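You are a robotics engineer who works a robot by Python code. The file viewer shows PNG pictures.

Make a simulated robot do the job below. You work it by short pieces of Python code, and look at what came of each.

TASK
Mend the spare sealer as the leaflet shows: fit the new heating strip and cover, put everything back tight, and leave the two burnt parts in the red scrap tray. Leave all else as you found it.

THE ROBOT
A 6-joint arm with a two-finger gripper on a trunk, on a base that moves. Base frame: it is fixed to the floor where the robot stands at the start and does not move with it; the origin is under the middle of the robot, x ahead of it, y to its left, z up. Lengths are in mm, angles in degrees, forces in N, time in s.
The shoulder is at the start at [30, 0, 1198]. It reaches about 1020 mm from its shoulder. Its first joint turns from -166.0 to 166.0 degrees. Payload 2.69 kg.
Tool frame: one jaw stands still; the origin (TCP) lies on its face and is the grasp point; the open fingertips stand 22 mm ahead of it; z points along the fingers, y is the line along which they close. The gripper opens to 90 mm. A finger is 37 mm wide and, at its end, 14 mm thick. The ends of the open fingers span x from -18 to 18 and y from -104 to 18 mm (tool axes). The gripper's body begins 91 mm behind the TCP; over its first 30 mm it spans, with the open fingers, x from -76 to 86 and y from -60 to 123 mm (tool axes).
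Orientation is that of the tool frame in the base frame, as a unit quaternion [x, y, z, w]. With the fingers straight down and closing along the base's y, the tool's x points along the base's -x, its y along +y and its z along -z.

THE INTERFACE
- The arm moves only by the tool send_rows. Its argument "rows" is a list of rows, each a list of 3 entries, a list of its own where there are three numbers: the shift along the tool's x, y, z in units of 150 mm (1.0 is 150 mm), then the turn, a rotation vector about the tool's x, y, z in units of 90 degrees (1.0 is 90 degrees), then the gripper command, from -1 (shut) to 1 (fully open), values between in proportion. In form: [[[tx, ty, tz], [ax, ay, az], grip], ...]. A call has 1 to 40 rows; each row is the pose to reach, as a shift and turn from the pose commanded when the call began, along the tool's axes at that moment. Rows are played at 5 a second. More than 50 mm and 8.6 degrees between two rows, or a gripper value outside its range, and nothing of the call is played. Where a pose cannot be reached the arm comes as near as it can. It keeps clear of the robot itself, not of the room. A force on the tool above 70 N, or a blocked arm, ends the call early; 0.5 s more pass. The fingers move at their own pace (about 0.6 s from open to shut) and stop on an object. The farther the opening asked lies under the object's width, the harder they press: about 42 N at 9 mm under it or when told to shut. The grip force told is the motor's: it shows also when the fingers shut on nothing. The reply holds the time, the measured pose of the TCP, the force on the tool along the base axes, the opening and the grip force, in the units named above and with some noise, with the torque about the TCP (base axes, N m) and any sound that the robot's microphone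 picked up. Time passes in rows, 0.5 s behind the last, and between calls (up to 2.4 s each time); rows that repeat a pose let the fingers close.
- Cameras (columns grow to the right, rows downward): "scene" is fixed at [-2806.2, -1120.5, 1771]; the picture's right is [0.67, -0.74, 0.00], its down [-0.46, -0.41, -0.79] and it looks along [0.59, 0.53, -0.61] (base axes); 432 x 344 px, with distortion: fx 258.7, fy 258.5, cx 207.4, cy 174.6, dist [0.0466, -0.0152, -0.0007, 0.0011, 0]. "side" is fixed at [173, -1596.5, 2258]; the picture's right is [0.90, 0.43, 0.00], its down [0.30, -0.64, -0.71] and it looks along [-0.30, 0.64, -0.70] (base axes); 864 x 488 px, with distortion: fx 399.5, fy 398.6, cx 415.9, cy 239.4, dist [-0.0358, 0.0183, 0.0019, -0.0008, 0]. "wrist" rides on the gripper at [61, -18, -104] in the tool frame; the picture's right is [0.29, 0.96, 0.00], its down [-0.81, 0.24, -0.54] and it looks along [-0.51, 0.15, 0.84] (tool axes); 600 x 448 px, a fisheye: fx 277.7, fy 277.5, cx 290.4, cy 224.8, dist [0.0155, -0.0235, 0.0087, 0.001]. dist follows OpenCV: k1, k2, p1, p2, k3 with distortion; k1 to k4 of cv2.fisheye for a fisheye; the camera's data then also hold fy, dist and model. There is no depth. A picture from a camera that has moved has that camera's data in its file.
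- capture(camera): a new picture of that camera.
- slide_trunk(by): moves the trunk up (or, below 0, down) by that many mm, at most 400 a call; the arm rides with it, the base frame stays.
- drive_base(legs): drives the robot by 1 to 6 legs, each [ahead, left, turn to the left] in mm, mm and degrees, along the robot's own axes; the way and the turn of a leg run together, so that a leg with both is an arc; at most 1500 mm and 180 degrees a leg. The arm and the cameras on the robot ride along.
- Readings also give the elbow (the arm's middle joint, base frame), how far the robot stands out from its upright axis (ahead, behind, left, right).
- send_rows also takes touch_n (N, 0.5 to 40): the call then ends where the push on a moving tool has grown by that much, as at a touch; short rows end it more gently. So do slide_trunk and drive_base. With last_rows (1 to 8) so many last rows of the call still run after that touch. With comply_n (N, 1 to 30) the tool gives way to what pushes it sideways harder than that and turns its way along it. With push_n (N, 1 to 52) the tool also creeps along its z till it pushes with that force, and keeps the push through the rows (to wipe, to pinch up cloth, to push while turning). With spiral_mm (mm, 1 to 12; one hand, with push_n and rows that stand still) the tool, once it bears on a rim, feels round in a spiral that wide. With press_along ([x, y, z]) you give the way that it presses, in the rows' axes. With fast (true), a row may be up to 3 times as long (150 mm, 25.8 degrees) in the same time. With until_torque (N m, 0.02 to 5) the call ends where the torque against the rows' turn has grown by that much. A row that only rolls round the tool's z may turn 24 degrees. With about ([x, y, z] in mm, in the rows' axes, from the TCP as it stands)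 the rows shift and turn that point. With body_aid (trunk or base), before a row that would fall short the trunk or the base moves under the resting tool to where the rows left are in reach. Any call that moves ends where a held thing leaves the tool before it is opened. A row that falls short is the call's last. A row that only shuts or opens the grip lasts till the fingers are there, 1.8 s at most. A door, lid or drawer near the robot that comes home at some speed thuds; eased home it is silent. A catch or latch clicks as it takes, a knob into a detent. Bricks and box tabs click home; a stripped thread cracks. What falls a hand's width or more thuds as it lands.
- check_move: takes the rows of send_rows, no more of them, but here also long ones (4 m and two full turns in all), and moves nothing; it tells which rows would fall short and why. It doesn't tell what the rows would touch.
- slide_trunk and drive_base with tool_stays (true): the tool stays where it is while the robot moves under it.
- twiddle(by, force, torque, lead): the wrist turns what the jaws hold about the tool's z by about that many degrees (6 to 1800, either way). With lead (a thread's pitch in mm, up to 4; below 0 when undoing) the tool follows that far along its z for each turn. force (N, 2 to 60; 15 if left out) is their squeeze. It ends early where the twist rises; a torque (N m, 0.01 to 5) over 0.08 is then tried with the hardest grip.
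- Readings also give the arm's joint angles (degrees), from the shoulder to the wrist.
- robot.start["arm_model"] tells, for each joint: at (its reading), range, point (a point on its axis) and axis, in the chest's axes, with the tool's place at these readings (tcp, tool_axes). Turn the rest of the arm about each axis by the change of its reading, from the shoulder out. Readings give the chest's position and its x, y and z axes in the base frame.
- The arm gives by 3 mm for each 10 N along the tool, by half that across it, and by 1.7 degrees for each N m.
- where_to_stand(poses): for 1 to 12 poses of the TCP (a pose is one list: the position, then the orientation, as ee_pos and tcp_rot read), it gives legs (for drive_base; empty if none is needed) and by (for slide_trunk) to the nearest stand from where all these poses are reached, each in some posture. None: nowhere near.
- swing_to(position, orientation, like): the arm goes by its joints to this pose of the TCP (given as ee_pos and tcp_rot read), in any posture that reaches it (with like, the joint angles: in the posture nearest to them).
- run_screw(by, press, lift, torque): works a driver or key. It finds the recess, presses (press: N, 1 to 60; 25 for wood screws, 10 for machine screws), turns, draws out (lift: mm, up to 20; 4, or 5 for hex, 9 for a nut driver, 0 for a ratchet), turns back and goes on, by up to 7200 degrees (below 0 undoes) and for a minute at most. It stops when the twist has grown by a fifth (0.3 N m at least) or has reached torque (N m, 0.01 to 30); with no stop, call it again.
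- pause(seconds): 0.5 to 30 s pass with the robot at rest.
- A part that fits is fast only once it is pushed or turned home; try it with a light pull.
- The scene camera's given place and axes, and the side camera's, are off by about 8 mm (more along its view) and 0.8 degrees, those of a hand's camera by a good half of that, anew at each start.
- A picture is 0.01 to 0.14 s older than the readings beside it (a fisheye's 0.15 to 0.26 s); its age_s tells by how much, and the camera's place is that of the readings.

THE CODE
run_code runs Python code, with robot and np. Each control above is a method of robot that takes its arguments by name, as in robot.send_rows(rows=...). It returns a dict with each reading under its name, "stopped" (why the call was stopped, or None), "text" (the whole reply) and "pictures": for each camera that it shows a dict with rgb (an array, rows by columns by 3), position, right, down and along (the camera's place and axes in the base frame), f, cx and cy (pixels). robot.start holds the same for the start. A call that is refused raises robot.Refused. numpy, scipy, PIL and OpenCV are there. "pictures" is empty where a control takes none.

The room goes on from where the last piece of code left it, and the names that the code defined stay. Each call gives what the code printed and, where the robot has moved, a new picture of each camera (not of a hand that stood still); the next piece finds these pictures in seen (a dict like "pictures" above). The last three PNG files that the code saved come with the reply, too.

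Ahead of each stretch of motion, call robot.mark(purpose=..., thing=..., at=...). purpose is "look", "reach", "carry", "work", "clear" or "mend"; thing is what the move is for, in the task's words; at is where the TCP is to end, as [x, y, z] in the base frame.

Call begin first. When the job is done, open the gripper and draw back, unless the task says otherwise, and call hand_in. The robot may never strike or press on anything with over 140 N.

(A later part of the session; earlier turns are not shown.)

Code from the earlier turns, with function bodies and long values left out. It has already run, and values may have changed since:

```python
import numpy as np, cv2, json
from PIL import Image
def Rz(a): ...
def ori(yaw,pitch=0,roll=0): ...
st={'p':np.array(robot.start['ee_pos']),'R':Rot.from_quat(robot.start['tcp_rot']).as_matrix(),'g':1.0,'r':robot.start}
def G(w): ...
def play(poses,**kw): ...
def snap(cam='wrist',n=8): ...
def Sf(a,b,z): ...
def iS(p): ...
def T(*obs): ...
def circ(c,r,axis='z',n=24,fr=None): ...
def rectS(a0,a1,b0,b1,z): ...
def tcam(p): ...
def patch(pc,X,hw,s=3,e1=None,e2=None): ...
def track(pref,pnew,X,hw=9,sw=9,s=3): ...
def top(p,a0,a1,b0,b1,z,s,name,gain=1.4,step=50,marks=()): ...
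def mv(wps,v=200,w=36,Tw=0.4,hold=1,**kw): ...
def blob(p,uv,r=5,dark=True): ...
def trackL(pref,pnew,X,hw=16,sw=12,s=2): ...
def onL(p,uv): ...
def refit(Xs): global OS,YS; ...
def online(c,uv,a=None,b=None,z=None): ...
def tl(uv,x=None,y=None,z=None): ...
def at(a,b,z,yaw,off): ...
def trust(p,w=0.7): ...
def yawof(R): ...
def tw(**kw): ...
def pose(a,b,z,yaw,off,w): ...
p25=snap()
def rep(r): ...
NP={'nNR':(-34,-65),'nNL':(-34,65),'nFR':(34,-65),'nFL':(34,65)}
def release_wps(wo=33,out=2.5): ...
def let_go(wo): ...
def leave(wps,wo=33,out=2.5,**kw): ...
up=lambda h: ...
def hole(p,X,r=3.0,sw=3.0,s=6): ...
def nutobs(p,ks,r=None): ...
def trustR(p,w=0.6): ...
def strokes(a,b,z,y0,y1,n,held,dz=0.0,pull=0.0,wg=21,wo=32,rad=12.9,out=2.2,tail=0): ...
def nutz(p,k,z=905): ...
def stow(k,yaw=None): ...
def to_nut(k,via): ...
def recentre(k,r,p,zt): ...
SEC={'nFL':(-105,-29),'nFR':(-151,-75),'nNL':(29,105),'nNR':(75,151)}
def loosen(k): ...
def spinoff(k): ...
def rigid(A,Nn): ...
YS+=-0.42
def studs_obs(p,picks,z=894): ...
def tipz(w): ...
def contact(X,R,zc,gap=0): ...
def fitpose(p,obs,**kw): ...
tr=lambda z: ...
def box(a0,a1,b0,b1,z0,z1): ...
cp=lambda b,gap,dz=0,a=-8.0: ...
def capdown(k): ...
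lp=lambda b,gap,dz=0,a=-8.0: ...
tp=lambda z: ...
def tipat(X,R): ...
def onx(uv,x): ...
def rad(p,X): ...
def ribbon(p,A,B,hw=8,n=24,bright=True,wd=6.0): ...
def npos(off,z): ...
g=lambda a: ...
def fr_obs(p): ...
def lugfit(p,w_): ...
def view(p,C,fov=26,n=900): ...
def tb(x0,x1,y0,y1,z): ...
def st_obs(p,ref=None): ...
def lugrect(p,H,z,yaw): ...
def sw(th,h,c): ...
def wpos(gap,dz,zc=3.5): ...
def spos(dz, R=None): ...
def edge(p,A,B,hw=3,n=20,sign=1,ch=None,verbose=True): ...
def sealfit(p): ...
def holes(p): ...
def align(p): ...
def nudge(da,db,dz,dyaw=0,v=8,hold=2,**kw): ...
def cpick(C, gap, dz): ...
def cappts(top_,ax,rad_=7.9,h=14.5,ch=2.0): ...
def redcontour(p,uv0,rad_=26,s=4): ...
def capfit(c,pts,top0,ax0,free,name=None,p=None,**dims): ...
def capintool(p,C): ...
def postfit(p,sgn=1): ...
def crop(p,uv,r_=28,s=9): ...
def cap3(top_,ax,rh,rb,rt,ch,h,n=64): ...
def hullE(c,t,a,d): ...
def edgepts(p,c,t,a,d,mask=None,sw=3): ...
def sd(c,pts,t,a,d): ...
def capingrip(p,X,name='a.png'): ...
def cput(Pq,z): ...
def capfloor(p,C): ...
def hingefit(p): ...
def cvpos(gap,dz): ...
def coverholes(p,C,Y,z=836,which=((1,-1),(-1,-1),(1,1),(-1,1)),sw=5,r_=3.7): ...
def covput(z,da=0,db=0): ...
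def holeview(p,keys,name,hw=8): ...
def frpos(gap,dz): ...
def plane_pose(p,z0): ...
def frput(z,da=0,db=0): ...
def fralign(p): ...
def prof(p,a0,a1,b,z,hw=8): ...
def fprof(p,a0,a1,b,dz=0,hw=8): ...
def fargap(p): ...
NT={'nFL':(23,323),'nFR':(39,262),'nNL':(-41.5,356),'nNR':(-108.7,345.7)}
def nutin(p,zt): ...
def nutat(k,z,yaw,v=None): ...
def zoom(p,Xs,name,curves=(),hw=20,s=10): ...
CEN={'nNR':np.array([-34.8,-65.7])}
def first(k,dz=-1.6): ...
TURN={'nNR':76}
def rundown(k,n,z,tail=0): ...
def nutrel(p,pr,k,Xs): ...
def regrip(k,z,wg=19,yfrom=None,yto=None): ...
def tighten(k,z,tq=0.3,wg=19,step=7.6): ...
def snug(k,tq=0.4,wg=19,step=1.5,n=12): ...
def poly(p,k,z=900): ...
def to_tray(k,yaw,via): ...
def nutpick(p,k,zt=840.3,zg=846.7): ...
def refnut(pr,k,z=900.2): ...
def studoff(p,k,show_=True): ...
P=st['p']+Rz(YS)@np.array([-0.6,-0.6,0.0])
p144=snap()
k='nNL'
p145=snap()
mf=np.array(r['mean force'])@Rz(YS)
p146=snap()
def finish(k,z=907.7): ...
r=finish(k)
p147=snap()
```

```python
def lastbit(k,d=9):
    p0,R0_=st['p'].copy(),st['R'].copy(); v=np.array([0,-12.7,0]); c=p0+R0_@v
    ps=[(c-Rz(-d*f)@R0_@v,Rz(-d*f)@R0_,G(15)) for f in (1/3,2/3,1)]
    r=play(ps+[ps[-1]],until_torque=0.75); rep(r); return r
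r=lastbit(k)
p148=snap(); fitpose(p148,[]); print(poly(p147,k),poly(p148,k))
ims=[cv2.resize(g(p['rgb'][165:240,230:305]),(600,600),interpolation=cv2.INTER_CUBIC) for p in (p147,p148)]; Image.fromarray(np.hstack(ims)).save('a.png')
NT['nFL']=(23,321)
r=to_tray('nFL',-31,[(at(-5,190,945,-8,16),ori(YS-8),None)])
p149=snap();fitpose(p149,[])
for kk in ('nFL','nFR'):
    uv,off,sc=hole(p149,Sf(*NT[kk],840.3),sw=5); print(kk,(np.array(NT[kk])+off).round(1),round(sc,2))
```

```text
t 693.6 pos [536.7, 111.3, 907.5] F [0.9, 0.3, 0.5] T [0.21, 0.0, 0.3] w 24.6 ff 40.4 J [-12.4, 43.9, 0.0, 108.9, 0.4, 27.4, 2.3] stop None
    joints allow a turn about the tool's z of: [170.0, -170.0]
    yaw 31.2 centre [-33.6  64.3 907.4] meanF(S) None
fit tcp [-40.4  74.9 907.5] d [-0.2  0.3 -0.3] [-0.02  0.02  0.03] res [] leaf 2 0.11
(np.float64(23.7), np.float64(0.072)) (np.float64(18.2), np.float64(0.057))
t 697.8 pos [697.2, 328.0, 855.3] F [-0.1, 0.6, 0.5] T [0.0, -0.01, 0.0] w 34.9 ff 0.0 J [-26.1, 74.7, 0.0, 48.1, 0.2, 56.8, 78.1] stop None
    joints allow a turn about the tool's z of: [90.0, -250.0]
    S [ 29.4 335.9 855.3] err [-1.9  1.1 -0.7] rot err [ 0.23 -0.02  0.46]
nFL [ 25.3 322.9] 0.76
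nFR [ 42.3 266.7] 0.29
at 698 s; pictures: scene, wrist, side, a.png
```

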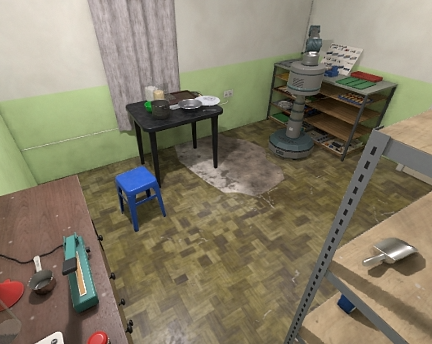

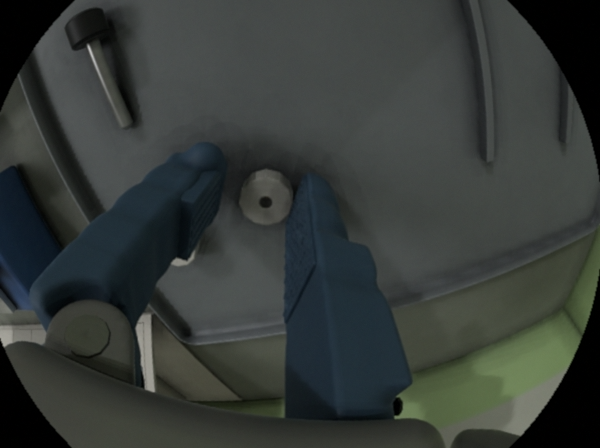

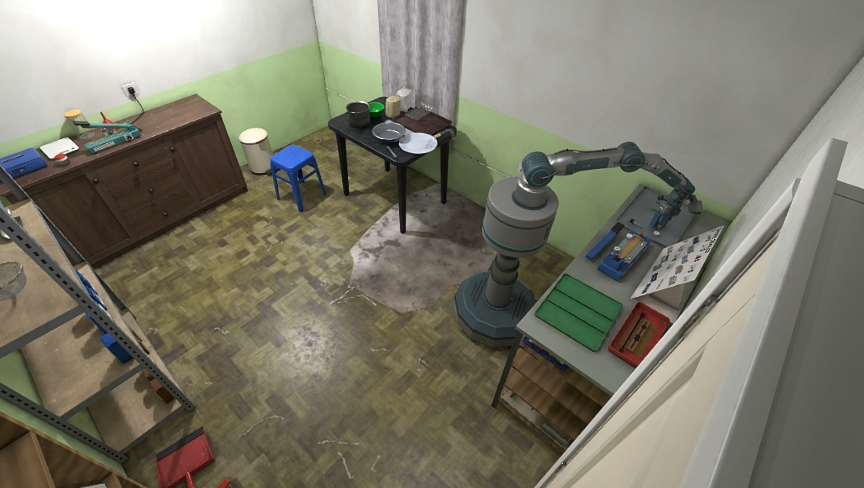

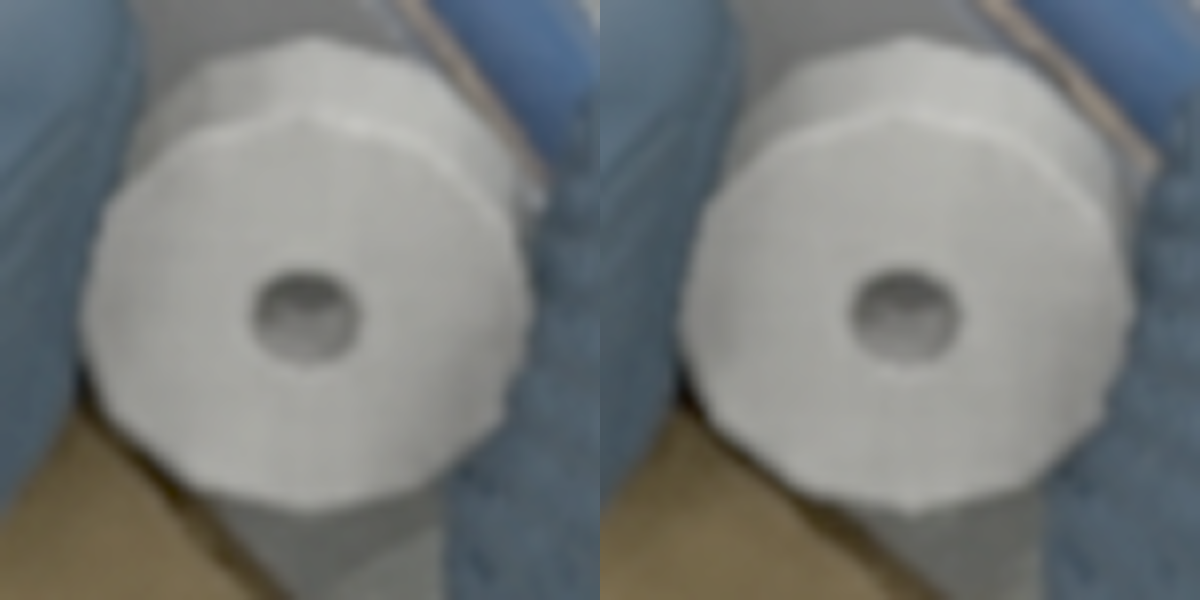

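```python
k='nFL'; r=nutpick(p149,k)
p150=snap();fitpose(p150,[]); NV=nutin(p150,840.3); y1=SEC[k][1]
if 24.3<r['grip_width']<26.5 and NV[2]<8.6:
    robot.mark(purpose='carry',thing='thumb nut',at=nutat(k,909,y1).tolist())
    S_=Rz(YS)@np.array([-0.5,-0.6,0])
    r=mv([(up(14),None,None,50),(up(70),None,None,150),(at(28,200,950,-30,13),ori(YS-30),None),(nutat(k,948,y1)+S_+Rz(YS)@[0,20,0],ori(YS+y1),None),(nutat(k,935,y1)+S_,None,None,110),(nutat(k,920,y1)+S_,None,None,45)],v=220,w=40,hold=2)
    p151=snap();fitpose(p151,[]); Image.fromarray(np.hstack([g(p151['rgb']),g(p25['rgb'])])).resize((1800,672),Image.BICUBIC).save('a.png')
```

```text
nut [ 25.3 322.9 840.3] 0.76 tcp [ 29.4 335.4 855. ] move [ 1.7 -0.8 -8.8]
t 700.3 pos [697.7, 327.1, 845.3] F [0.1, 0.1, -0.1] T [0.03, 0.01, 0.02] w 32.8 ff 0.1 J [-26.0, 76.1, 0.0, 46.7, 0.1, 57.2, 78.0] stop None
    joints allow a turn about the tool's z of: [90.0, -250.0]
    S [ 30.2 335.2 845.3] err [-2.8  1.3 -1.9] rot err [-0.1   0.12  0.61] F(S) [ 0.1  0.1 -0.1]
t 701.0 pos [697.7, 326.8, 845.4] F [0.8, 0.4, -0.1] T [0.01, 0.01, 0.03] w 25.3 ff 18.2 J [-26.0, 76.1, 0.0, 46.6, 0.0, 57.3, 78.0] stop None
    mean force: [0.05, 0.03, -0.19] | joints allow a turn about the tool's z of: [90.0, -250.0]
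nut in tool [ -0.86 -12.15   5.79] 0.74 uv [266.3 207.7]
t 705.1 pos [611.6, 83.2, 920.3] F [0.5, -0.9, 0.3] T [0.0, 0.01, -0.02] w 25.3 ff 18.3 J [-8.1, 48.2, 0.0, 95.5, 0.1, 36.1, 58.0] stop None
    mean force: [0.04, -0.21, -0.13] | joints allow a turn about the tool's z of: [110.0, -230.0]
    S [ 39.7  76.7 920.3] err [1.1 1.3 0.3] rot err [ 0.11 -0.01  0.66] F(S) [ 0.8 -0.7  0.3]
fit tcp [ 38.8  75.1 920.2] d [-0.5 -0.3 -0.1] [-0.02  0.01 -0.  ] res [] leaf 4 0.06
at 705 s; pictures: scene, wrist, side, a.png
```

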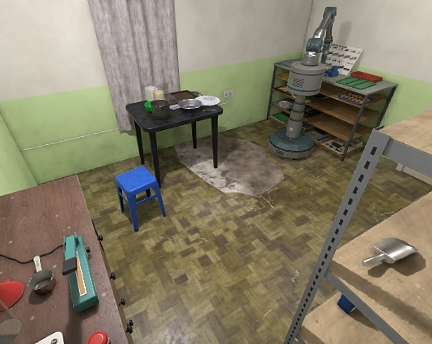

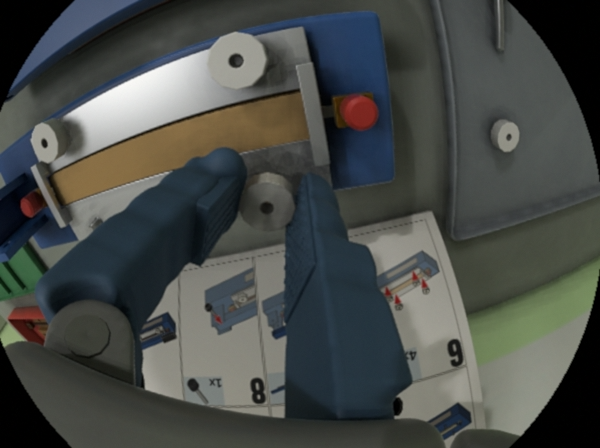

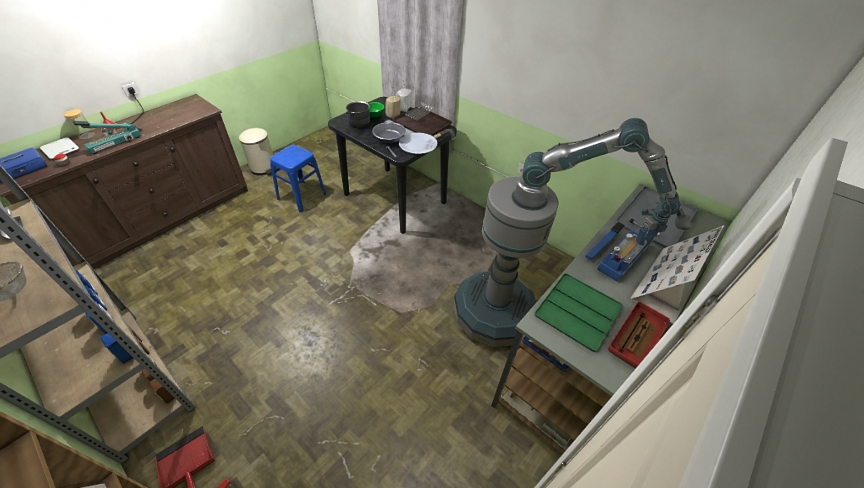

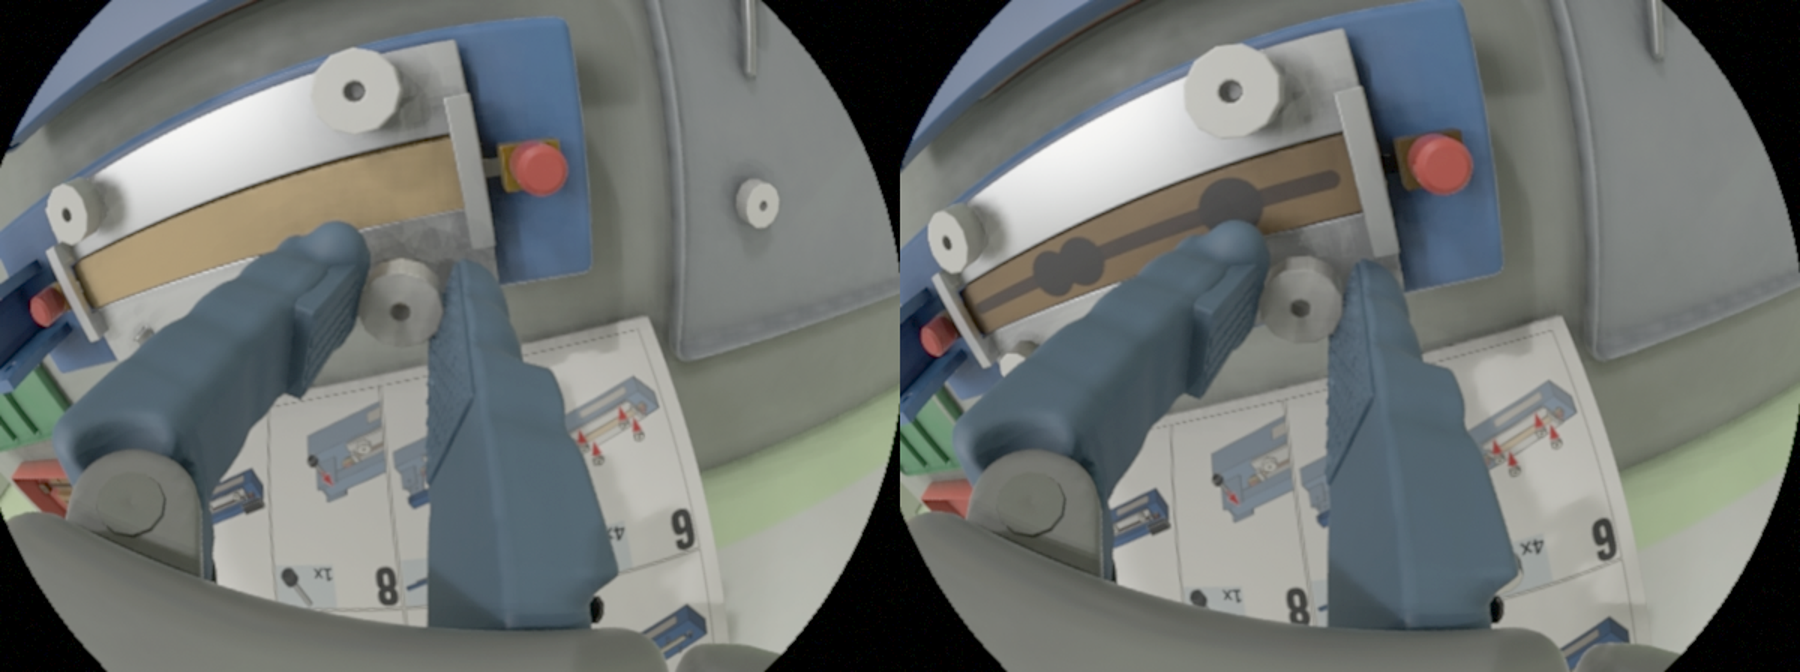

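```python
NV=np.array([NV[0],NV[1],6.4])
def fromnuts(p,k,ks,z=899.8):
    P={}
    for kk in ks:
        uv,off,sc=hole(p,Sf(*NP[kk],z),sw=4); P[kk]=off; print(kk,off.round(2),round(sc,2))
    t,R=p['fit']; v=nutin(p,t[2]-NV[2]); c=iS(t+R@v); print('held nut',c.round(2),'off',(c[:2]-NP[k]).round(2)); return P,c[:2]-NP[k]
P,c=fromnuts(p151,'nFL',['nNL','nNR'])
print('ref p25'); 
for kk in ('nNL','nNR','nFL'): print(kk,hole(p25,Sf(*NP[kk],900.1 if kk=='nFL' else 899.8),sw=4)[1:])
for X in [(0,115,903.5),(50,138,875.5),(-50,138,875.5),(-34,65,899.8),(0,-115,903.5)]: print(X,track(p25,p151,Sf(*X),hw=9,sw=4)[1:])
```

```text
nNL [ 0.3 -0.5] 0.82
nNR [ 0.3 -0.9] 0.8
nut in tool [ -1.14 -12.06   6.39] 0.71 uv [266.5 207.7]
held nut [ 34.06  64.   913.85] off [ 0.06 -1.  ]
ref p25
nNL (array([-0.2, -3.4]), 0.7875074148178101)
nNR (array([ 2.5, -3.7]), 0.7819440364837646)
nFL (array([-0.1, -2.1]), 0.713680624961853)
(0, 115, 903.5) (array([1.42, 2.07]), 0.9836533069610596)
(50, 138, 875.5) (array([1.77, 0.92]), 0.9352590441703796)
(-50, 138, 875.5) (array([-4.,  4.]), 0.8255327939987183)
(-34, 65, 899.8) (array([0.52, 2.91]), 0.9828628897666931)
(0, -115, 903.5) (array([-3.27,  1.88]), 0.9948493838310242)
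at 705 s; pictures: none, as the robot has not moved
```

```python
P=st['p']+Rz(YS)@np.array([0.2,0.25,-2.0])
r=mv([(P,None,None,8),(P+[0,0,-12],None,None,10)],Tw=0.2,hold=1,touch_n=3.5)
p152=snap(); fitpose(p152,[]); fromnuts(p152,'nFL',['nNL','nNR']); print(iS(st['p']))
```

```text
t 707.1 pos [610.9, 82.1, 909.6] F [-1.3, 0.1, 1.9] T [0.04, -0.02, -0.01] w 25.3 ff 18.8 J [-8.0, 49.3, 0.0, 95.4, 0.2, 35.0, 57.8] stop stopped in row 8: the force on the tool changed by as much as was asked; the commanded pose now lies on the row's line, as far along as the tool got
    joints allow a turn about the tool's z of: [110.0, -230.0] | stopped in row 8: the force on the tool changed by as much as was asked; the commanded pose now lies on the row's line, as far along as the tool got
    S [ 39.5  75.5 909.6] err [ 0.6 -0.2  3.6] rot err [ 0.11 -0.12  0.66] F(S) [-1.2 -0.4  1.9]
fit tcp [ 39.2  75.4 909. ] d [-0.5 -0.  -0.8] [ 0.01  0.02 -0.  ] res [] leaf 3 0.04
nNL [ 0.2 -0.5] 0.8
nNR [ 0.2 -0.8] 0.79
nut in tool [ -0.96 -12.17   6.37] 0.7 uv [266.3 207.3]
held nut [ 34.25  64.26 902.63] off [ 0.25 -0.74]
[ 38.84  75.69 909.6 ]
at 707 s; pictures: scene, wrist, side
```

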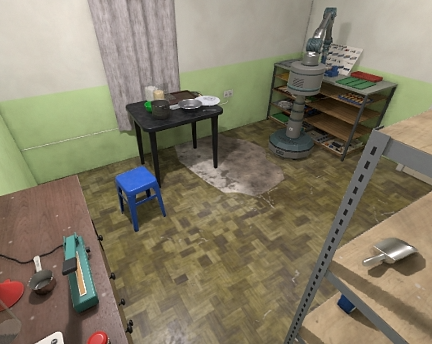

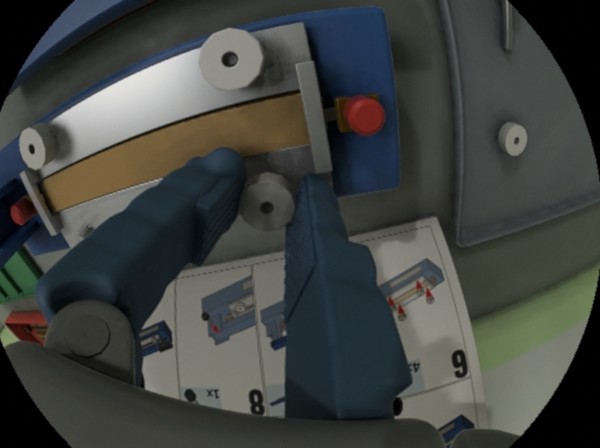

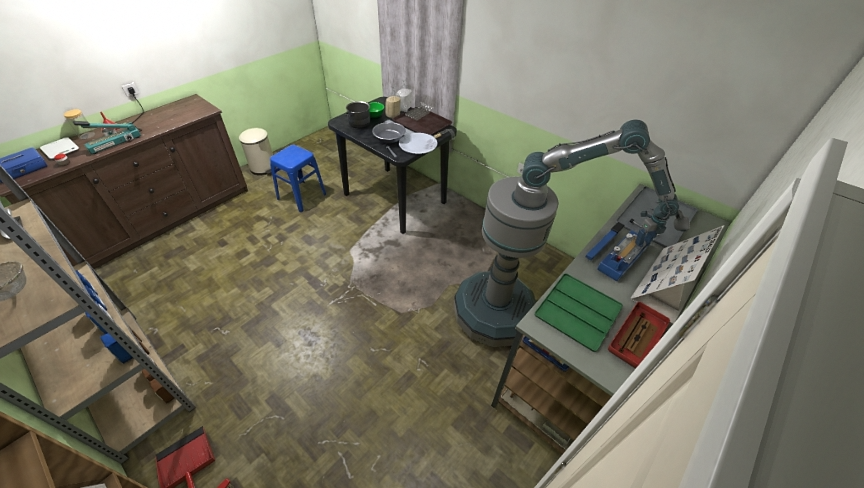

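```python
k='nFL'; NV=np.array([-0.96,-12.2,6.4]); CEN[k]=np.array([33.7,64.2]); TURN[k]=76
r=first(k,dz=-1.1)
p153=snap(); fitpose(p153,[]); print(nutz(p153,k,903))
mf=np.array(r['mean force'])@Rz(YS); CEN[k]=CEN[k]+np.clip(mf[:2]*0.1,-.5,.5); print(CEN[k])
if not r['stopped']: r=rundown(k,3,908.7)
if not r['stopped']: r=rundown(k,3,908.5,tail=2)
p154=snap(); fitpose(p154,[]); print(nutz(p154,k,902),TURN)
for p in (p153,p154): print(nutrel(p,p153,k,[(25.7,95,893.6),(0,115,903.5),(44.5,98.8,883.5),(50,138,875.5)]))
```

```text
t 709.6 pos [611.6, 66.7, 908.9] F [-5.1, -2.1, 2.6] T [-0.04, 0.04, 0.1] w 25.3 ff 18.1 J [-6.6, 49.5, 0.0, 95.2, 0.1, 35.3, 132.3] stop None
    mean force: [-5.71, -1.95, 1.59] | joints allow a turn about the tool's z of: [40.0, -300.0]
    yaw -104.2 centre [ 33.3  64.5 909. ] meanF(S) [-4.6 -3.9  1.6]
fit tcp [ 46.2  62.7 908.9] d [ 0.7  1.4 -0.1] [-0.02  0.02  0.18] res [] leaf 7 0.11
(array([ 34.1,  65. , 903.5]), 0.85)
[33.24 63.81]
t 719.1 pos [611.0, 67.2, 907.4] F [-4.2, -0.9, -0.2] T [-0.05, -0.01, 0.01] w 25.7 ff 21.2 J [-6.6, 49.3, 0.0, 95.7, -0.4, 34.7, 133.0] stop None
    joints allow a turn about the tool's z of: [40.0, -300.0]
    yaw -104.6 centre [ 32.6  64.9 907.4] meanF(S) None
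t 729.3 pos [610.2, 65.3, 906.7] F [-3.0, 0.8, -0.4] T [-0.02, -0.06, 0.02] w 25.2 ff 19.2 J [-6.5, 49.4, 0.0, 95.7, 0.1, 34.6, 132.5] stop None
    mean force: [-3.25, -0.1, 0.0] | joints allow a turn about the tool's z of: [40.0, -300.0]
    yaw -104.6 centre [ 32.5  62.8 906.7] meanF(S) [-3.  -1.3  0. ]
fit tcp [ 45.8  61.5 906.5] d [ 0.7  1.3 -0.1] [-0.01  0.02  0.04] res [] leaf 5 0.08
(array([ 34. ,  65. , 902.9]), 0.85) {'nNR': 1119, 'nNL': 1130, 'nFL': 532}
(array([0., 0.]), array([ 34.04,  65.  , 903.43]))
(array([-0.22, -0.45]), array([ 33.94,  64.53, 902.08]))
at 729 s; pictures: scene, wrist, side
```

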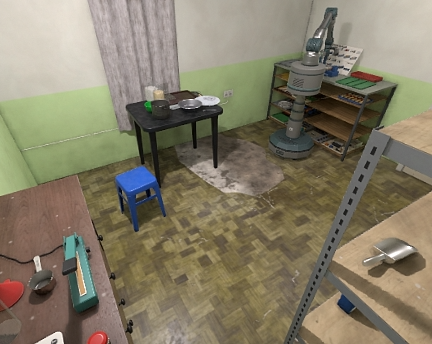

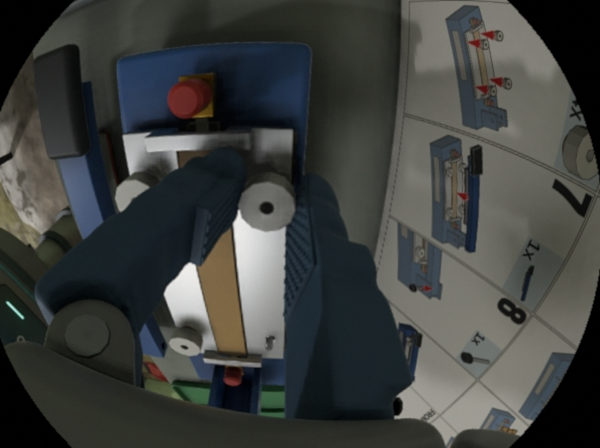

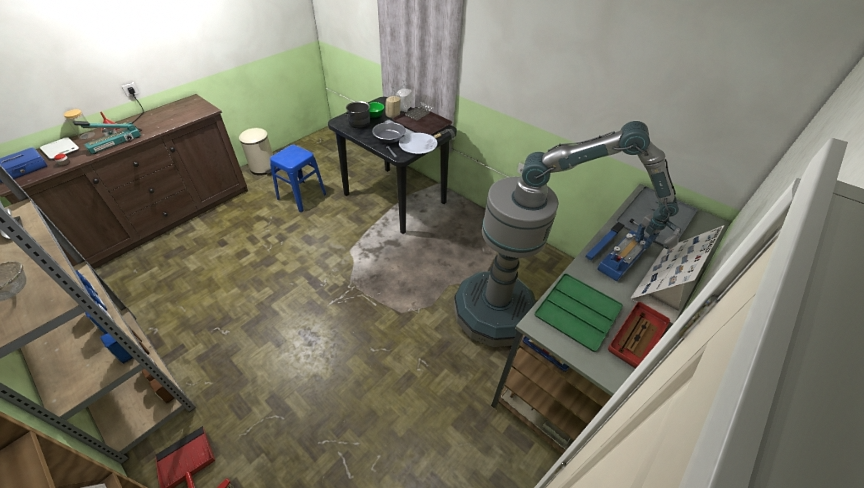

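```python
CEN[k]=CEN[k]+np.array([-0.35,-0.15])
r=finish(k,908.1)
p155=snap(); fitpose(p155,[]); print(nutz(p155,k,900),poly(p155,k))
```

```text
t 738.4 pos [612.1, 66.8, 908.8] F [0.3, 1.4, 1.7] T [0.02, -0.06, -0.03] w 26.0 ff 20.7 J [-6.5, 49.2, 0.0, 95.8, 0.1, 34.5, 132.7] stop None
    joints allow a turn about the tool's z of: [40.0, -300.0]
    yaw -104.7 centre [ 33.7  64.9 908.8] meanF(S) None
t 747.8 pos [610.5, 66.0, 908.5] F [-3.9, 0.8, 0.9] T [-0.01, -0.03, 0.01] w 26.0 ff 20.2 J [-6.5, 49.2, 0.0, 95.8, -0.2, 34.6, 132.9] stop None
    joints allow a turn about the tool's z of: [40.0, -300.0]
    yaw -104.6 centre [ 32.5  63.6 908.5] meanF(S) None
t 750.9 pos [610.7, 66.0, 907.9] F [-1.7, -2.0, 1.6] T [-0.04, -0.05, 0.04] w 26.0 ff 21.6 J [-6.6, 49.4, 0.0, 95.6, -0.4, 34.9, 133.0] stop None
    joints allow a turn about the tool's z of: [40.0, -300.0]
    yaw -104.6 centre [ 32.7  63.7 907.9] meanF(S) None
t 753.0 pos [610.7, 81.1, 909.1] F [-0.3, 0.2, -0.5] T [0.12, -0.17, 0.06] w 25.2 ff 41.7 J [-8.0, 49.3, 0.0, 95.8, 0.2, 34.3, 58.1] stop None
    joints allow a turn about the tool's z of: [110.0, -230.0]
t 756.5 pos [613.3, 72.0, 908.1] F [-0.5, 0.9, -0.1] T [-0.02, 0.01, -0.17] w 24.8 ff 42.2 J [-7.0, 49.5, 0.0, 95.4, -0.2, 34.6, 107.8] stop stopped in row 11: the torque grew by the amount asked; the commanded pose is now the measured one
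    joints allow a turn about the tool's z of: [60.0, -280.0] | stopped in row 11: the torque grew by the amount asked; the commanded pose is now the measured one
    yaw -79.2 centre [ 32.7  64.5 908. ] meanF(S) None
{'nNR': 1119, 'nNL': 1130, 'nFL': 1114}
fit tcp [ 45.8  66.1 907.6] d [-0.2 -0.1 -0.1] [ 0.02 -0.01 -0.03] res [] leaf 3 0.08
(array([ 33.7,  64.9, 901.7]), 0.79) (np.float64(27.4), np.float64(0.061))
at 757 s; pictures: scene, wrist, side
```

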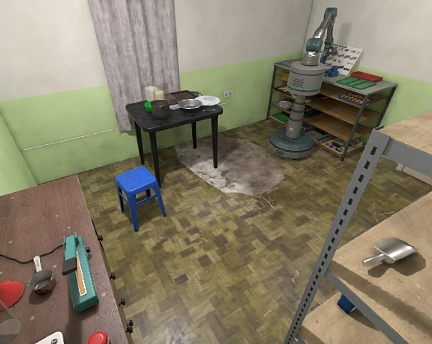

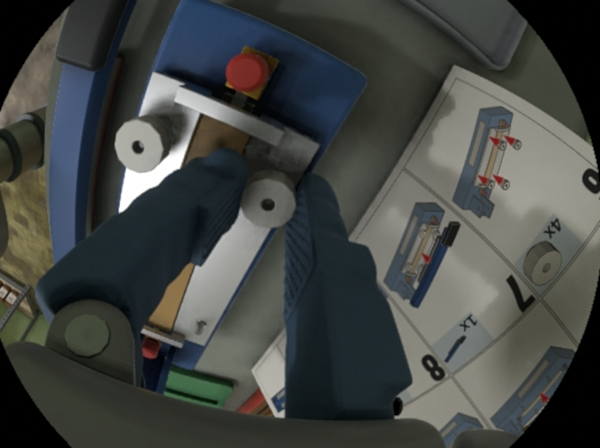

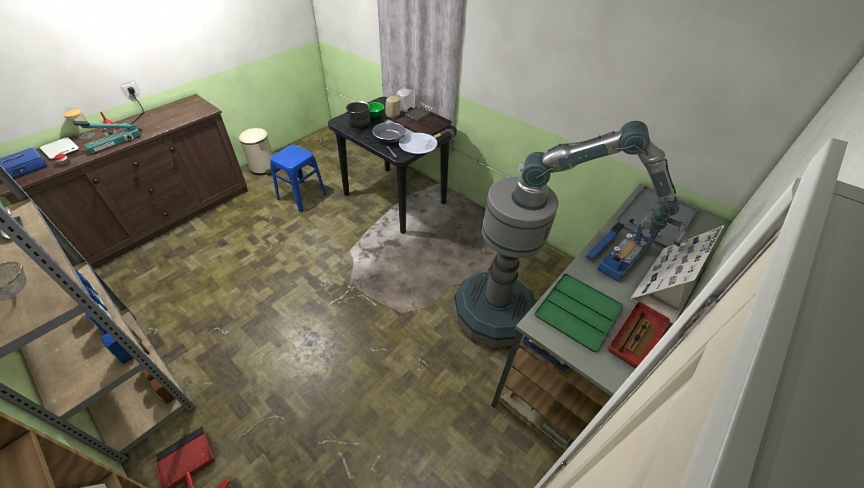

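```python
r=lastbit(k,12)
p156=snap(); fitpose(p156,[]); print(poly(p155,k),poly(p156,k))
ims=[cv2.resize(g(p['rgb'][165:240,230:305]),(600,600),interpolation=cv2.INTER_CUBIC) for p in (p155,p156)]; Image.fromarray(np.hstack(ims)).save('a.png')
for p in (p152,p154,p155,p156): print([hole(p,Sf(*NP[kk],899.8),sw=5)[1].round(1).tolist() for kk in ('nNL','nFL')],[track(p154,p,Sf(*X),hw=9,sw=5)[1].round(1).tolist() for X in ((0,115,903.5),(50,138,875.5),(34,-65,890))])
```

```text
t 757.8 pos [612.1, 67.9, 909.0] F [-2.0, -0.5, 0.6] T [0.05, -0.13, 0.3] w 24.8 ff 41.5 J [-6.8, 49.3, 0.0, 95.8, -0.3, 34.2, 118.9] stop None
    joints allow a turn about the tool's z of: [50.0, -290.0]
    yaw -90.3 centre [ 32.9  62.8 908.9] meanF(S) None
fit tcp [ 45.8  64.4 907.8] d [-0.2  1.3 -0.5] [-0.02  0.04  0.08] res [] leaf 4 0.08
(np.float64(27.4), np.float64(0.061)) (np.float64(17.2), np.float64(0.066))
[[0.2, -0.5], [1.8, -1.3]] [[0.8, -2.1], [-1.1, -0.8], [3.0, 5.0]]
[[-0.8, -0.4], [-0.3, -1.7]] [[0.0, -0.0], [0.0, 0.0], [-0.0, -0.0]]
[[0.1, -1.4], [0.1, -1.1]] [[-0.5, -0.8], [-0.8, -0.4], [0.1, 0.3]]
[[-0.2, -0.7], [-0.1, -0.7]] [[-0.3, 0.2], [-0.3, 0.2], [-0.6, 0.3]]
at 758 s; pictures: scene, wrist, side, a.png
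```

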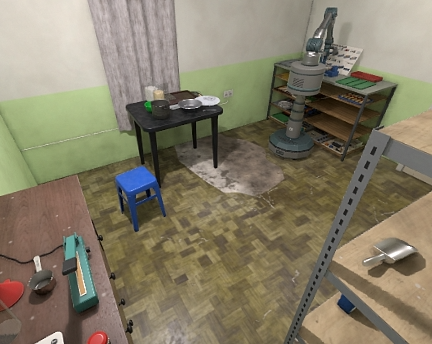

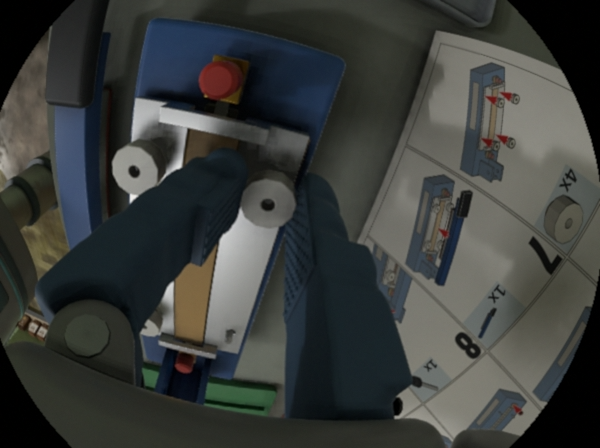

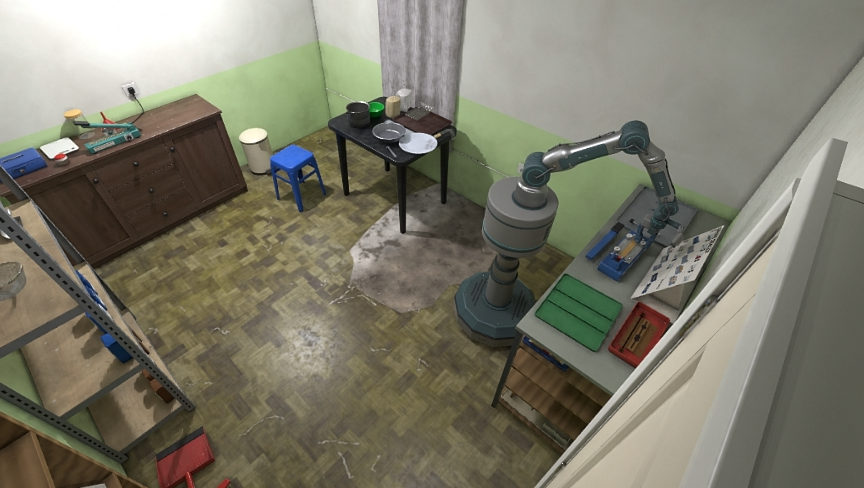

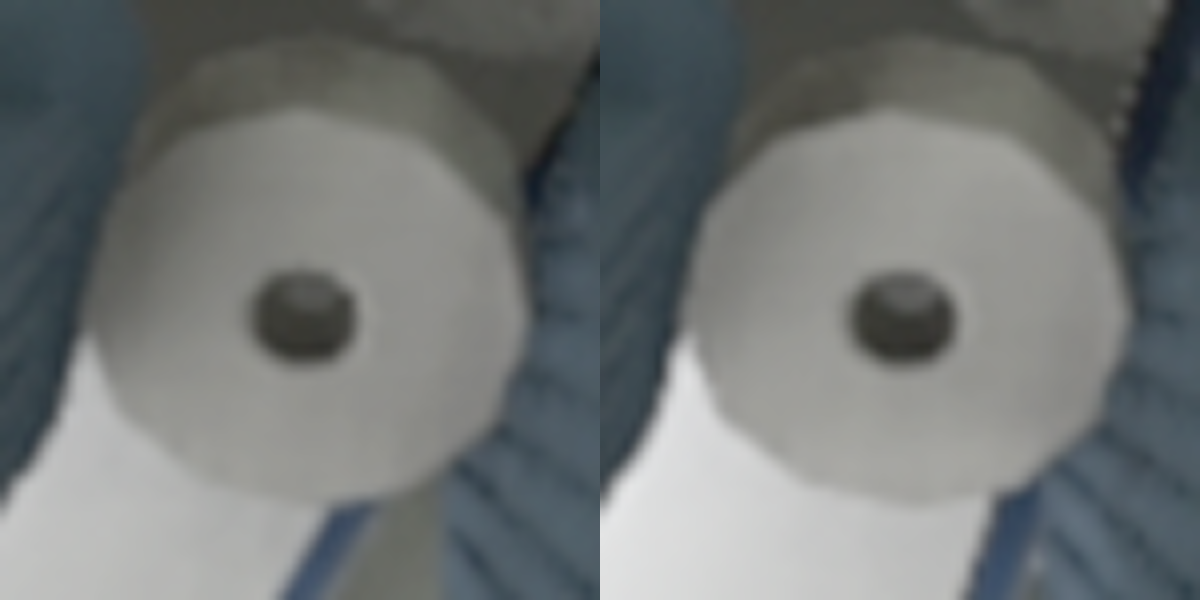

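```python
r=lastbit(k,13)
p157=snap(); fitpose(p157,[]); print(poly(p156,k),poly(p157,k))
ims=[cv2.resize(g(p['rgb'][165:240,230:305]),(600,600),interpolation=cv2.INTER_CUBIC) for p in (p156,p157)]; Image.fromarray(np.hstack(ims)).save('a.png')
for p in (p157,): print([hole(p,Sf(*NP[kk],899.8),sw=5)[1].round(1).tolist() for kk in ('nFL',)],[track(p154,p,Sf(*X),hw=9,sw=5)[1].round(1).tolist() for X in ((0,115,903.5),(50,138,875.5),(34,-65,890))])
```

```text
t 758.8 pos [611.0, 66.7, 907.2] F [-1.0, 1.2, 1.3] T [-0.04, -0.09, 0.45] w 25.2 ff 42.1 J [-6.7, 49.3, 0.0, 95.8, -0.7, 34.5, 131.8] stop None
    joints allow a turn about the tool's z of: [40.0, -300.0]
    yaw -103.1 centre [ 32.7  64.1 907.1] meanF(S) None
fit tcp [ 43.9  67.  908.4] d [-1.4  6.   0.9] [-0.11  0.02  0.26] res [] leaf 3 0.79
(np.float64(17.2), np.float64(0.066)) (np.float64(7.5), np.float64(0.079))
[[-1.9, 4.0]] [[0.3, 5.0], [0.7, 4.4], [-5.0, 5.0]]
at 759 s; pictures: scene, wrist, side, a.png
```

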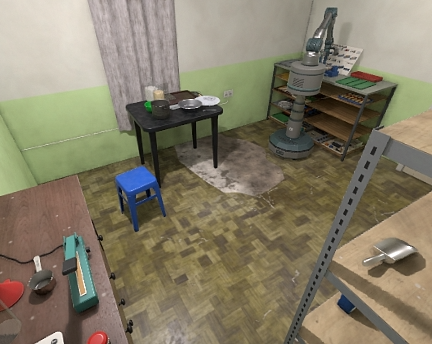

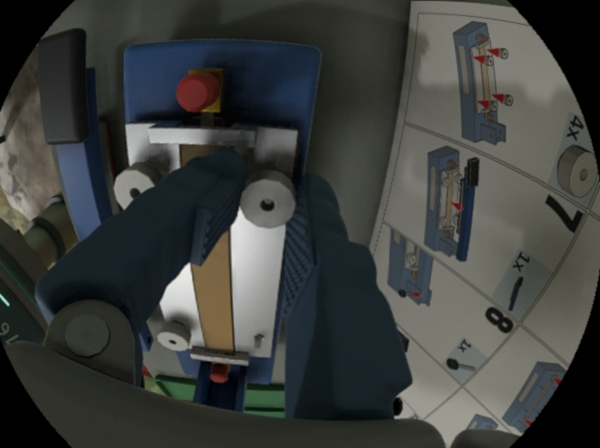

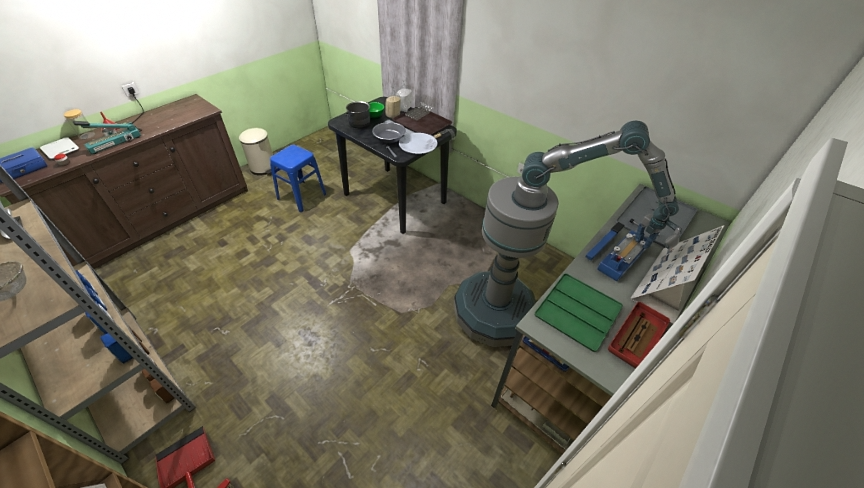

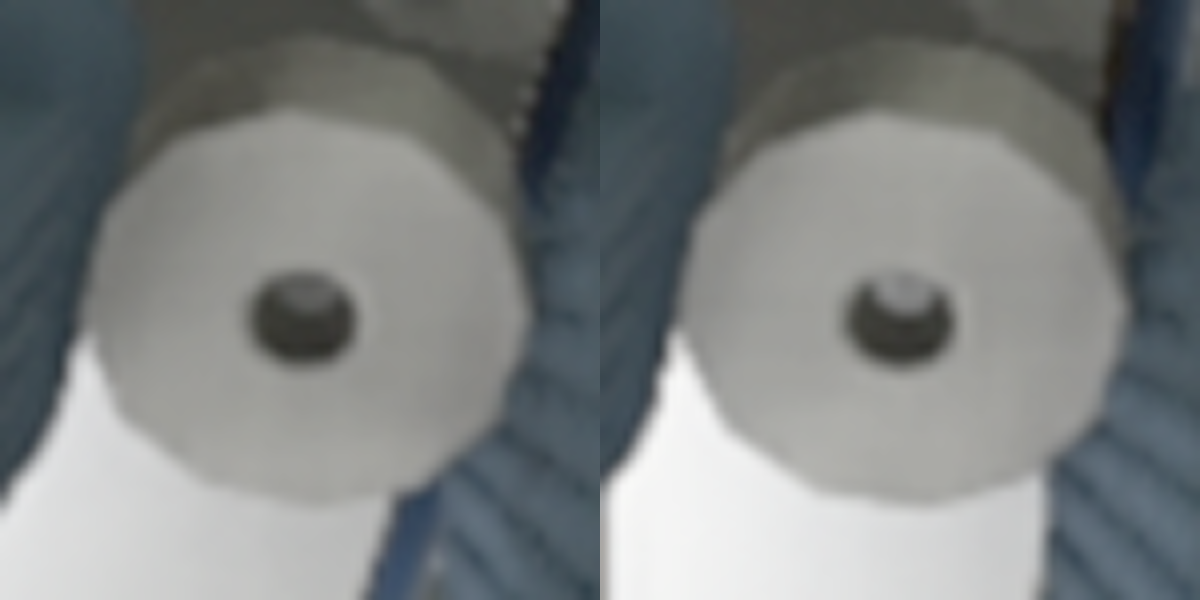

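```python
uv,off,sc=hole(p151,Sf(*NT['nFR'],840.3),sw=5); NT['nFR']=tuple(np.array(NT['nFR'])+off); print(NT['nFR'],sc)
k='nFR'; r=to_tray(k,-75,[(at(32,170,945,-85,16),ori(YS-85),None)])
p158=snap();fitpose(p158,[])
uv,off,sc=hole(p158,Sf(*NT[k],840.3),sw=5); print((np.array(NT[k])+off).round(1),round(sc,2))
```

```text
(np.float64(41.3), np.float64(260.5)) 0.6598553657531738
t 762.6 pos [695.1, 252.5, 856.2] F [-0.7, 0.0, 0.3] T [-0.01, 0.0, 0.02] w 35.1 ff 0.1 J [-20.8, 69.1, 0.0, 60.6, 0.2, 50.2, 116.7] stop None
    joints allow a turn about the tool's z of: [50.0, -290.0]
    S [ 55.2 264.9 856.2] err [-1.6  0.2  0.2] rot err [0.05 0.1  0.56]
[ 41.8 259.8] 0.82
at 763 s; pictures: scene, wrist, side
```

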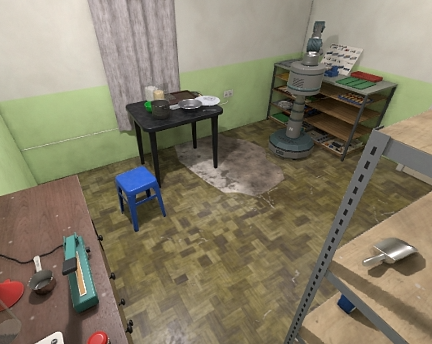

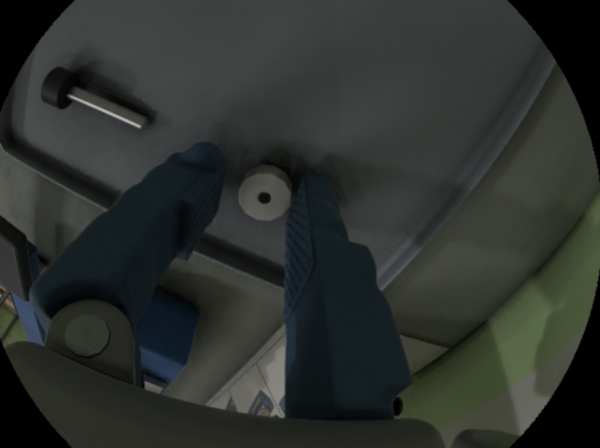

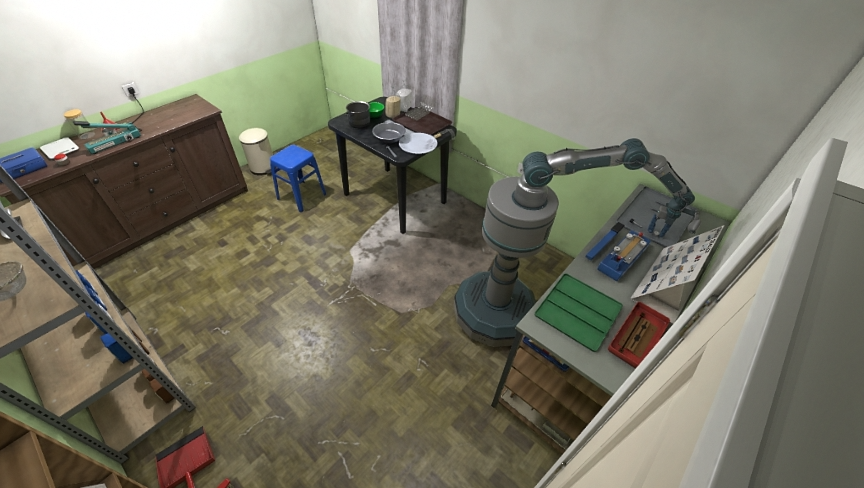

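```python
k='nFR'; r=nutpick(p158,k)
p159=snap();fitpose(p159,[]); NV=nutin(p159,840.3); y1=SEC[k][1]
if 24.3<r['grip_width']<26.5 and NV[2]<8.6:
    robot.mark(purpose='carry',thing='thumb nut',at=nutat(k,909,y1).tolist())
    S_=Rz(YS)@np.array([-0.6,-0.8,0])
    r=mv([(up(14),None,None,50),(up(75),None,None,150),(at(34,150,950,-75,13),ori(YS-75),None),(nutat(k,948,y1)+S_+Rz(YS)@[0,20,0],ori(YS+y1),None),(nutat(k,935,y1)+S_,None,None,110),(nutat(k,920,y1)+S_,None,None,45)],v=220,w=40,hold=2)
    p160=snap();fitpose(p160,[]); Image.fromarray(g(p160['rgb'])).resize((1200,896),Image.BICUBIC).save('a.png')
    fromnuts(p160,k,['nNL','nNR','nFL'])
print([(j['range']) for j in robot.start['arm_model']['joints']] if 'joints' in robot.start['arm_model'] else robot.start['arm_model'])
```

```text
nut [ 41.8 259.8 840.3] 0.82 tcp [ 55.1 264.7 856. ] move [-1.4 -1.3 -9.3]
t 763.7 pos [692.8, 252.5, 845.8] F [0.4, 0.1, 0.6] T [0.01, -0.04, -0.02] w 32.9 ff 0.0 J [-20.8, 69.8, 0.0, 60.7, 0.1, 49.6, 116.7] stop None
    joints allow a turn about the tool's z of: [50.0, -290.0]
    S [ 53.  264.  845.8] err [-2.3  0.7 -0.9] rot err [-0.26  0.26  0.56] F(S) [0.3 0.2 0.6]
t 764.5 pos [693.2, 252.7, 846.3] F [0.6, -0.2, 0.7] T [0.0, 0.03, 0.01] w 25.8 ff 20.1 J [-20.8, 69.6, 0.0, 61.1, 0.3, 48.9, 116.5] stop None
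    mean force: [0.03, -0.14, 0.11] | joints allow a turn about the tool's z of: [50.0, -290.0]
nut in tool [  0.16 -12.44   6.05] 0.8 uv [266.3 205.5]
t 768.2 pos [565.4, -49.6, 920.8] F [-0.2, -0.1, -0.7] T [-0.01, 0.0, -0.02] w 25.8 ff 20.6 J [5.3, 44.1, 0.0, 105.2, -0.1, 30.8, 90.7] stop None
    mean force: [-0.03, 0.38, -0.38] | joints allow a turn about the tool's z of: [80.0, -260.0]
    S [ 45.6 -63.8 920.8] err [ 0.1 -1.   0.8] rot err [-0.05  0.15  0.72] F(S) [-0.1 -0.2 -0.7]
fit tcp [ 46.6 -63.8 919.6] d [-0.   0.3 -0.5] [-0.01  0.02  0.01] res [] leaf 5 0.05
nNL [-4.4 -4.4] 0.0
nNR [-0.7 -1.8] 0.66
nFL [ 4.4 -4.4] 0.13
nut in tool [  0.09 -12.44   6.1 ] 0.8 uv [266.3 205.6]
held nut [ 34.61 -67.04 913.55] off [ 0.61 -2.04]
{'at': [78.6, 25.55, 0.0, 119.6, -0.03, 34.77, -78.58], 'range': [[-164.0, 164.0], [-84.0, 118.0], [0.0, 0.0], [2.0, 147.0], [-164.0, 164.0], [-115.0, 115.0], [-172.0, 172.0]], 'point': [[29.1, 2.4, -172.4], [29.0, 2.8, 0.7], [39.2, -48.4, 110.6], [70.3, -202.8, 350.1], [90.3, -301.9, 274.6], [119.2, -445.0, 66.0], [119.3, -445.3, -4.0]], 'axis': [[0.0009, -0.0023, -1.0], [0.9803, 0.1976, 0.0004], [0.0, 0.0, 0.0], [0.9803, 0.1976, 0.0004], [0.1136, -0.562, -0.8193], [0.9802, 0.198, 0.0001], [0.0008, -0.0037, -1.0]], 'slides': [False, False, False, False, False, False, False], 'tcp': [119.4, -445.9, -172.0], 'tool_axes': [[-1.0, -0.0001, -0.0008], [-0.0001, 1.0, -0.0037], [0.0008, -0.0037, -1.0]]}
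at 768 s; pictures: scene, wrist, side, a.png
```

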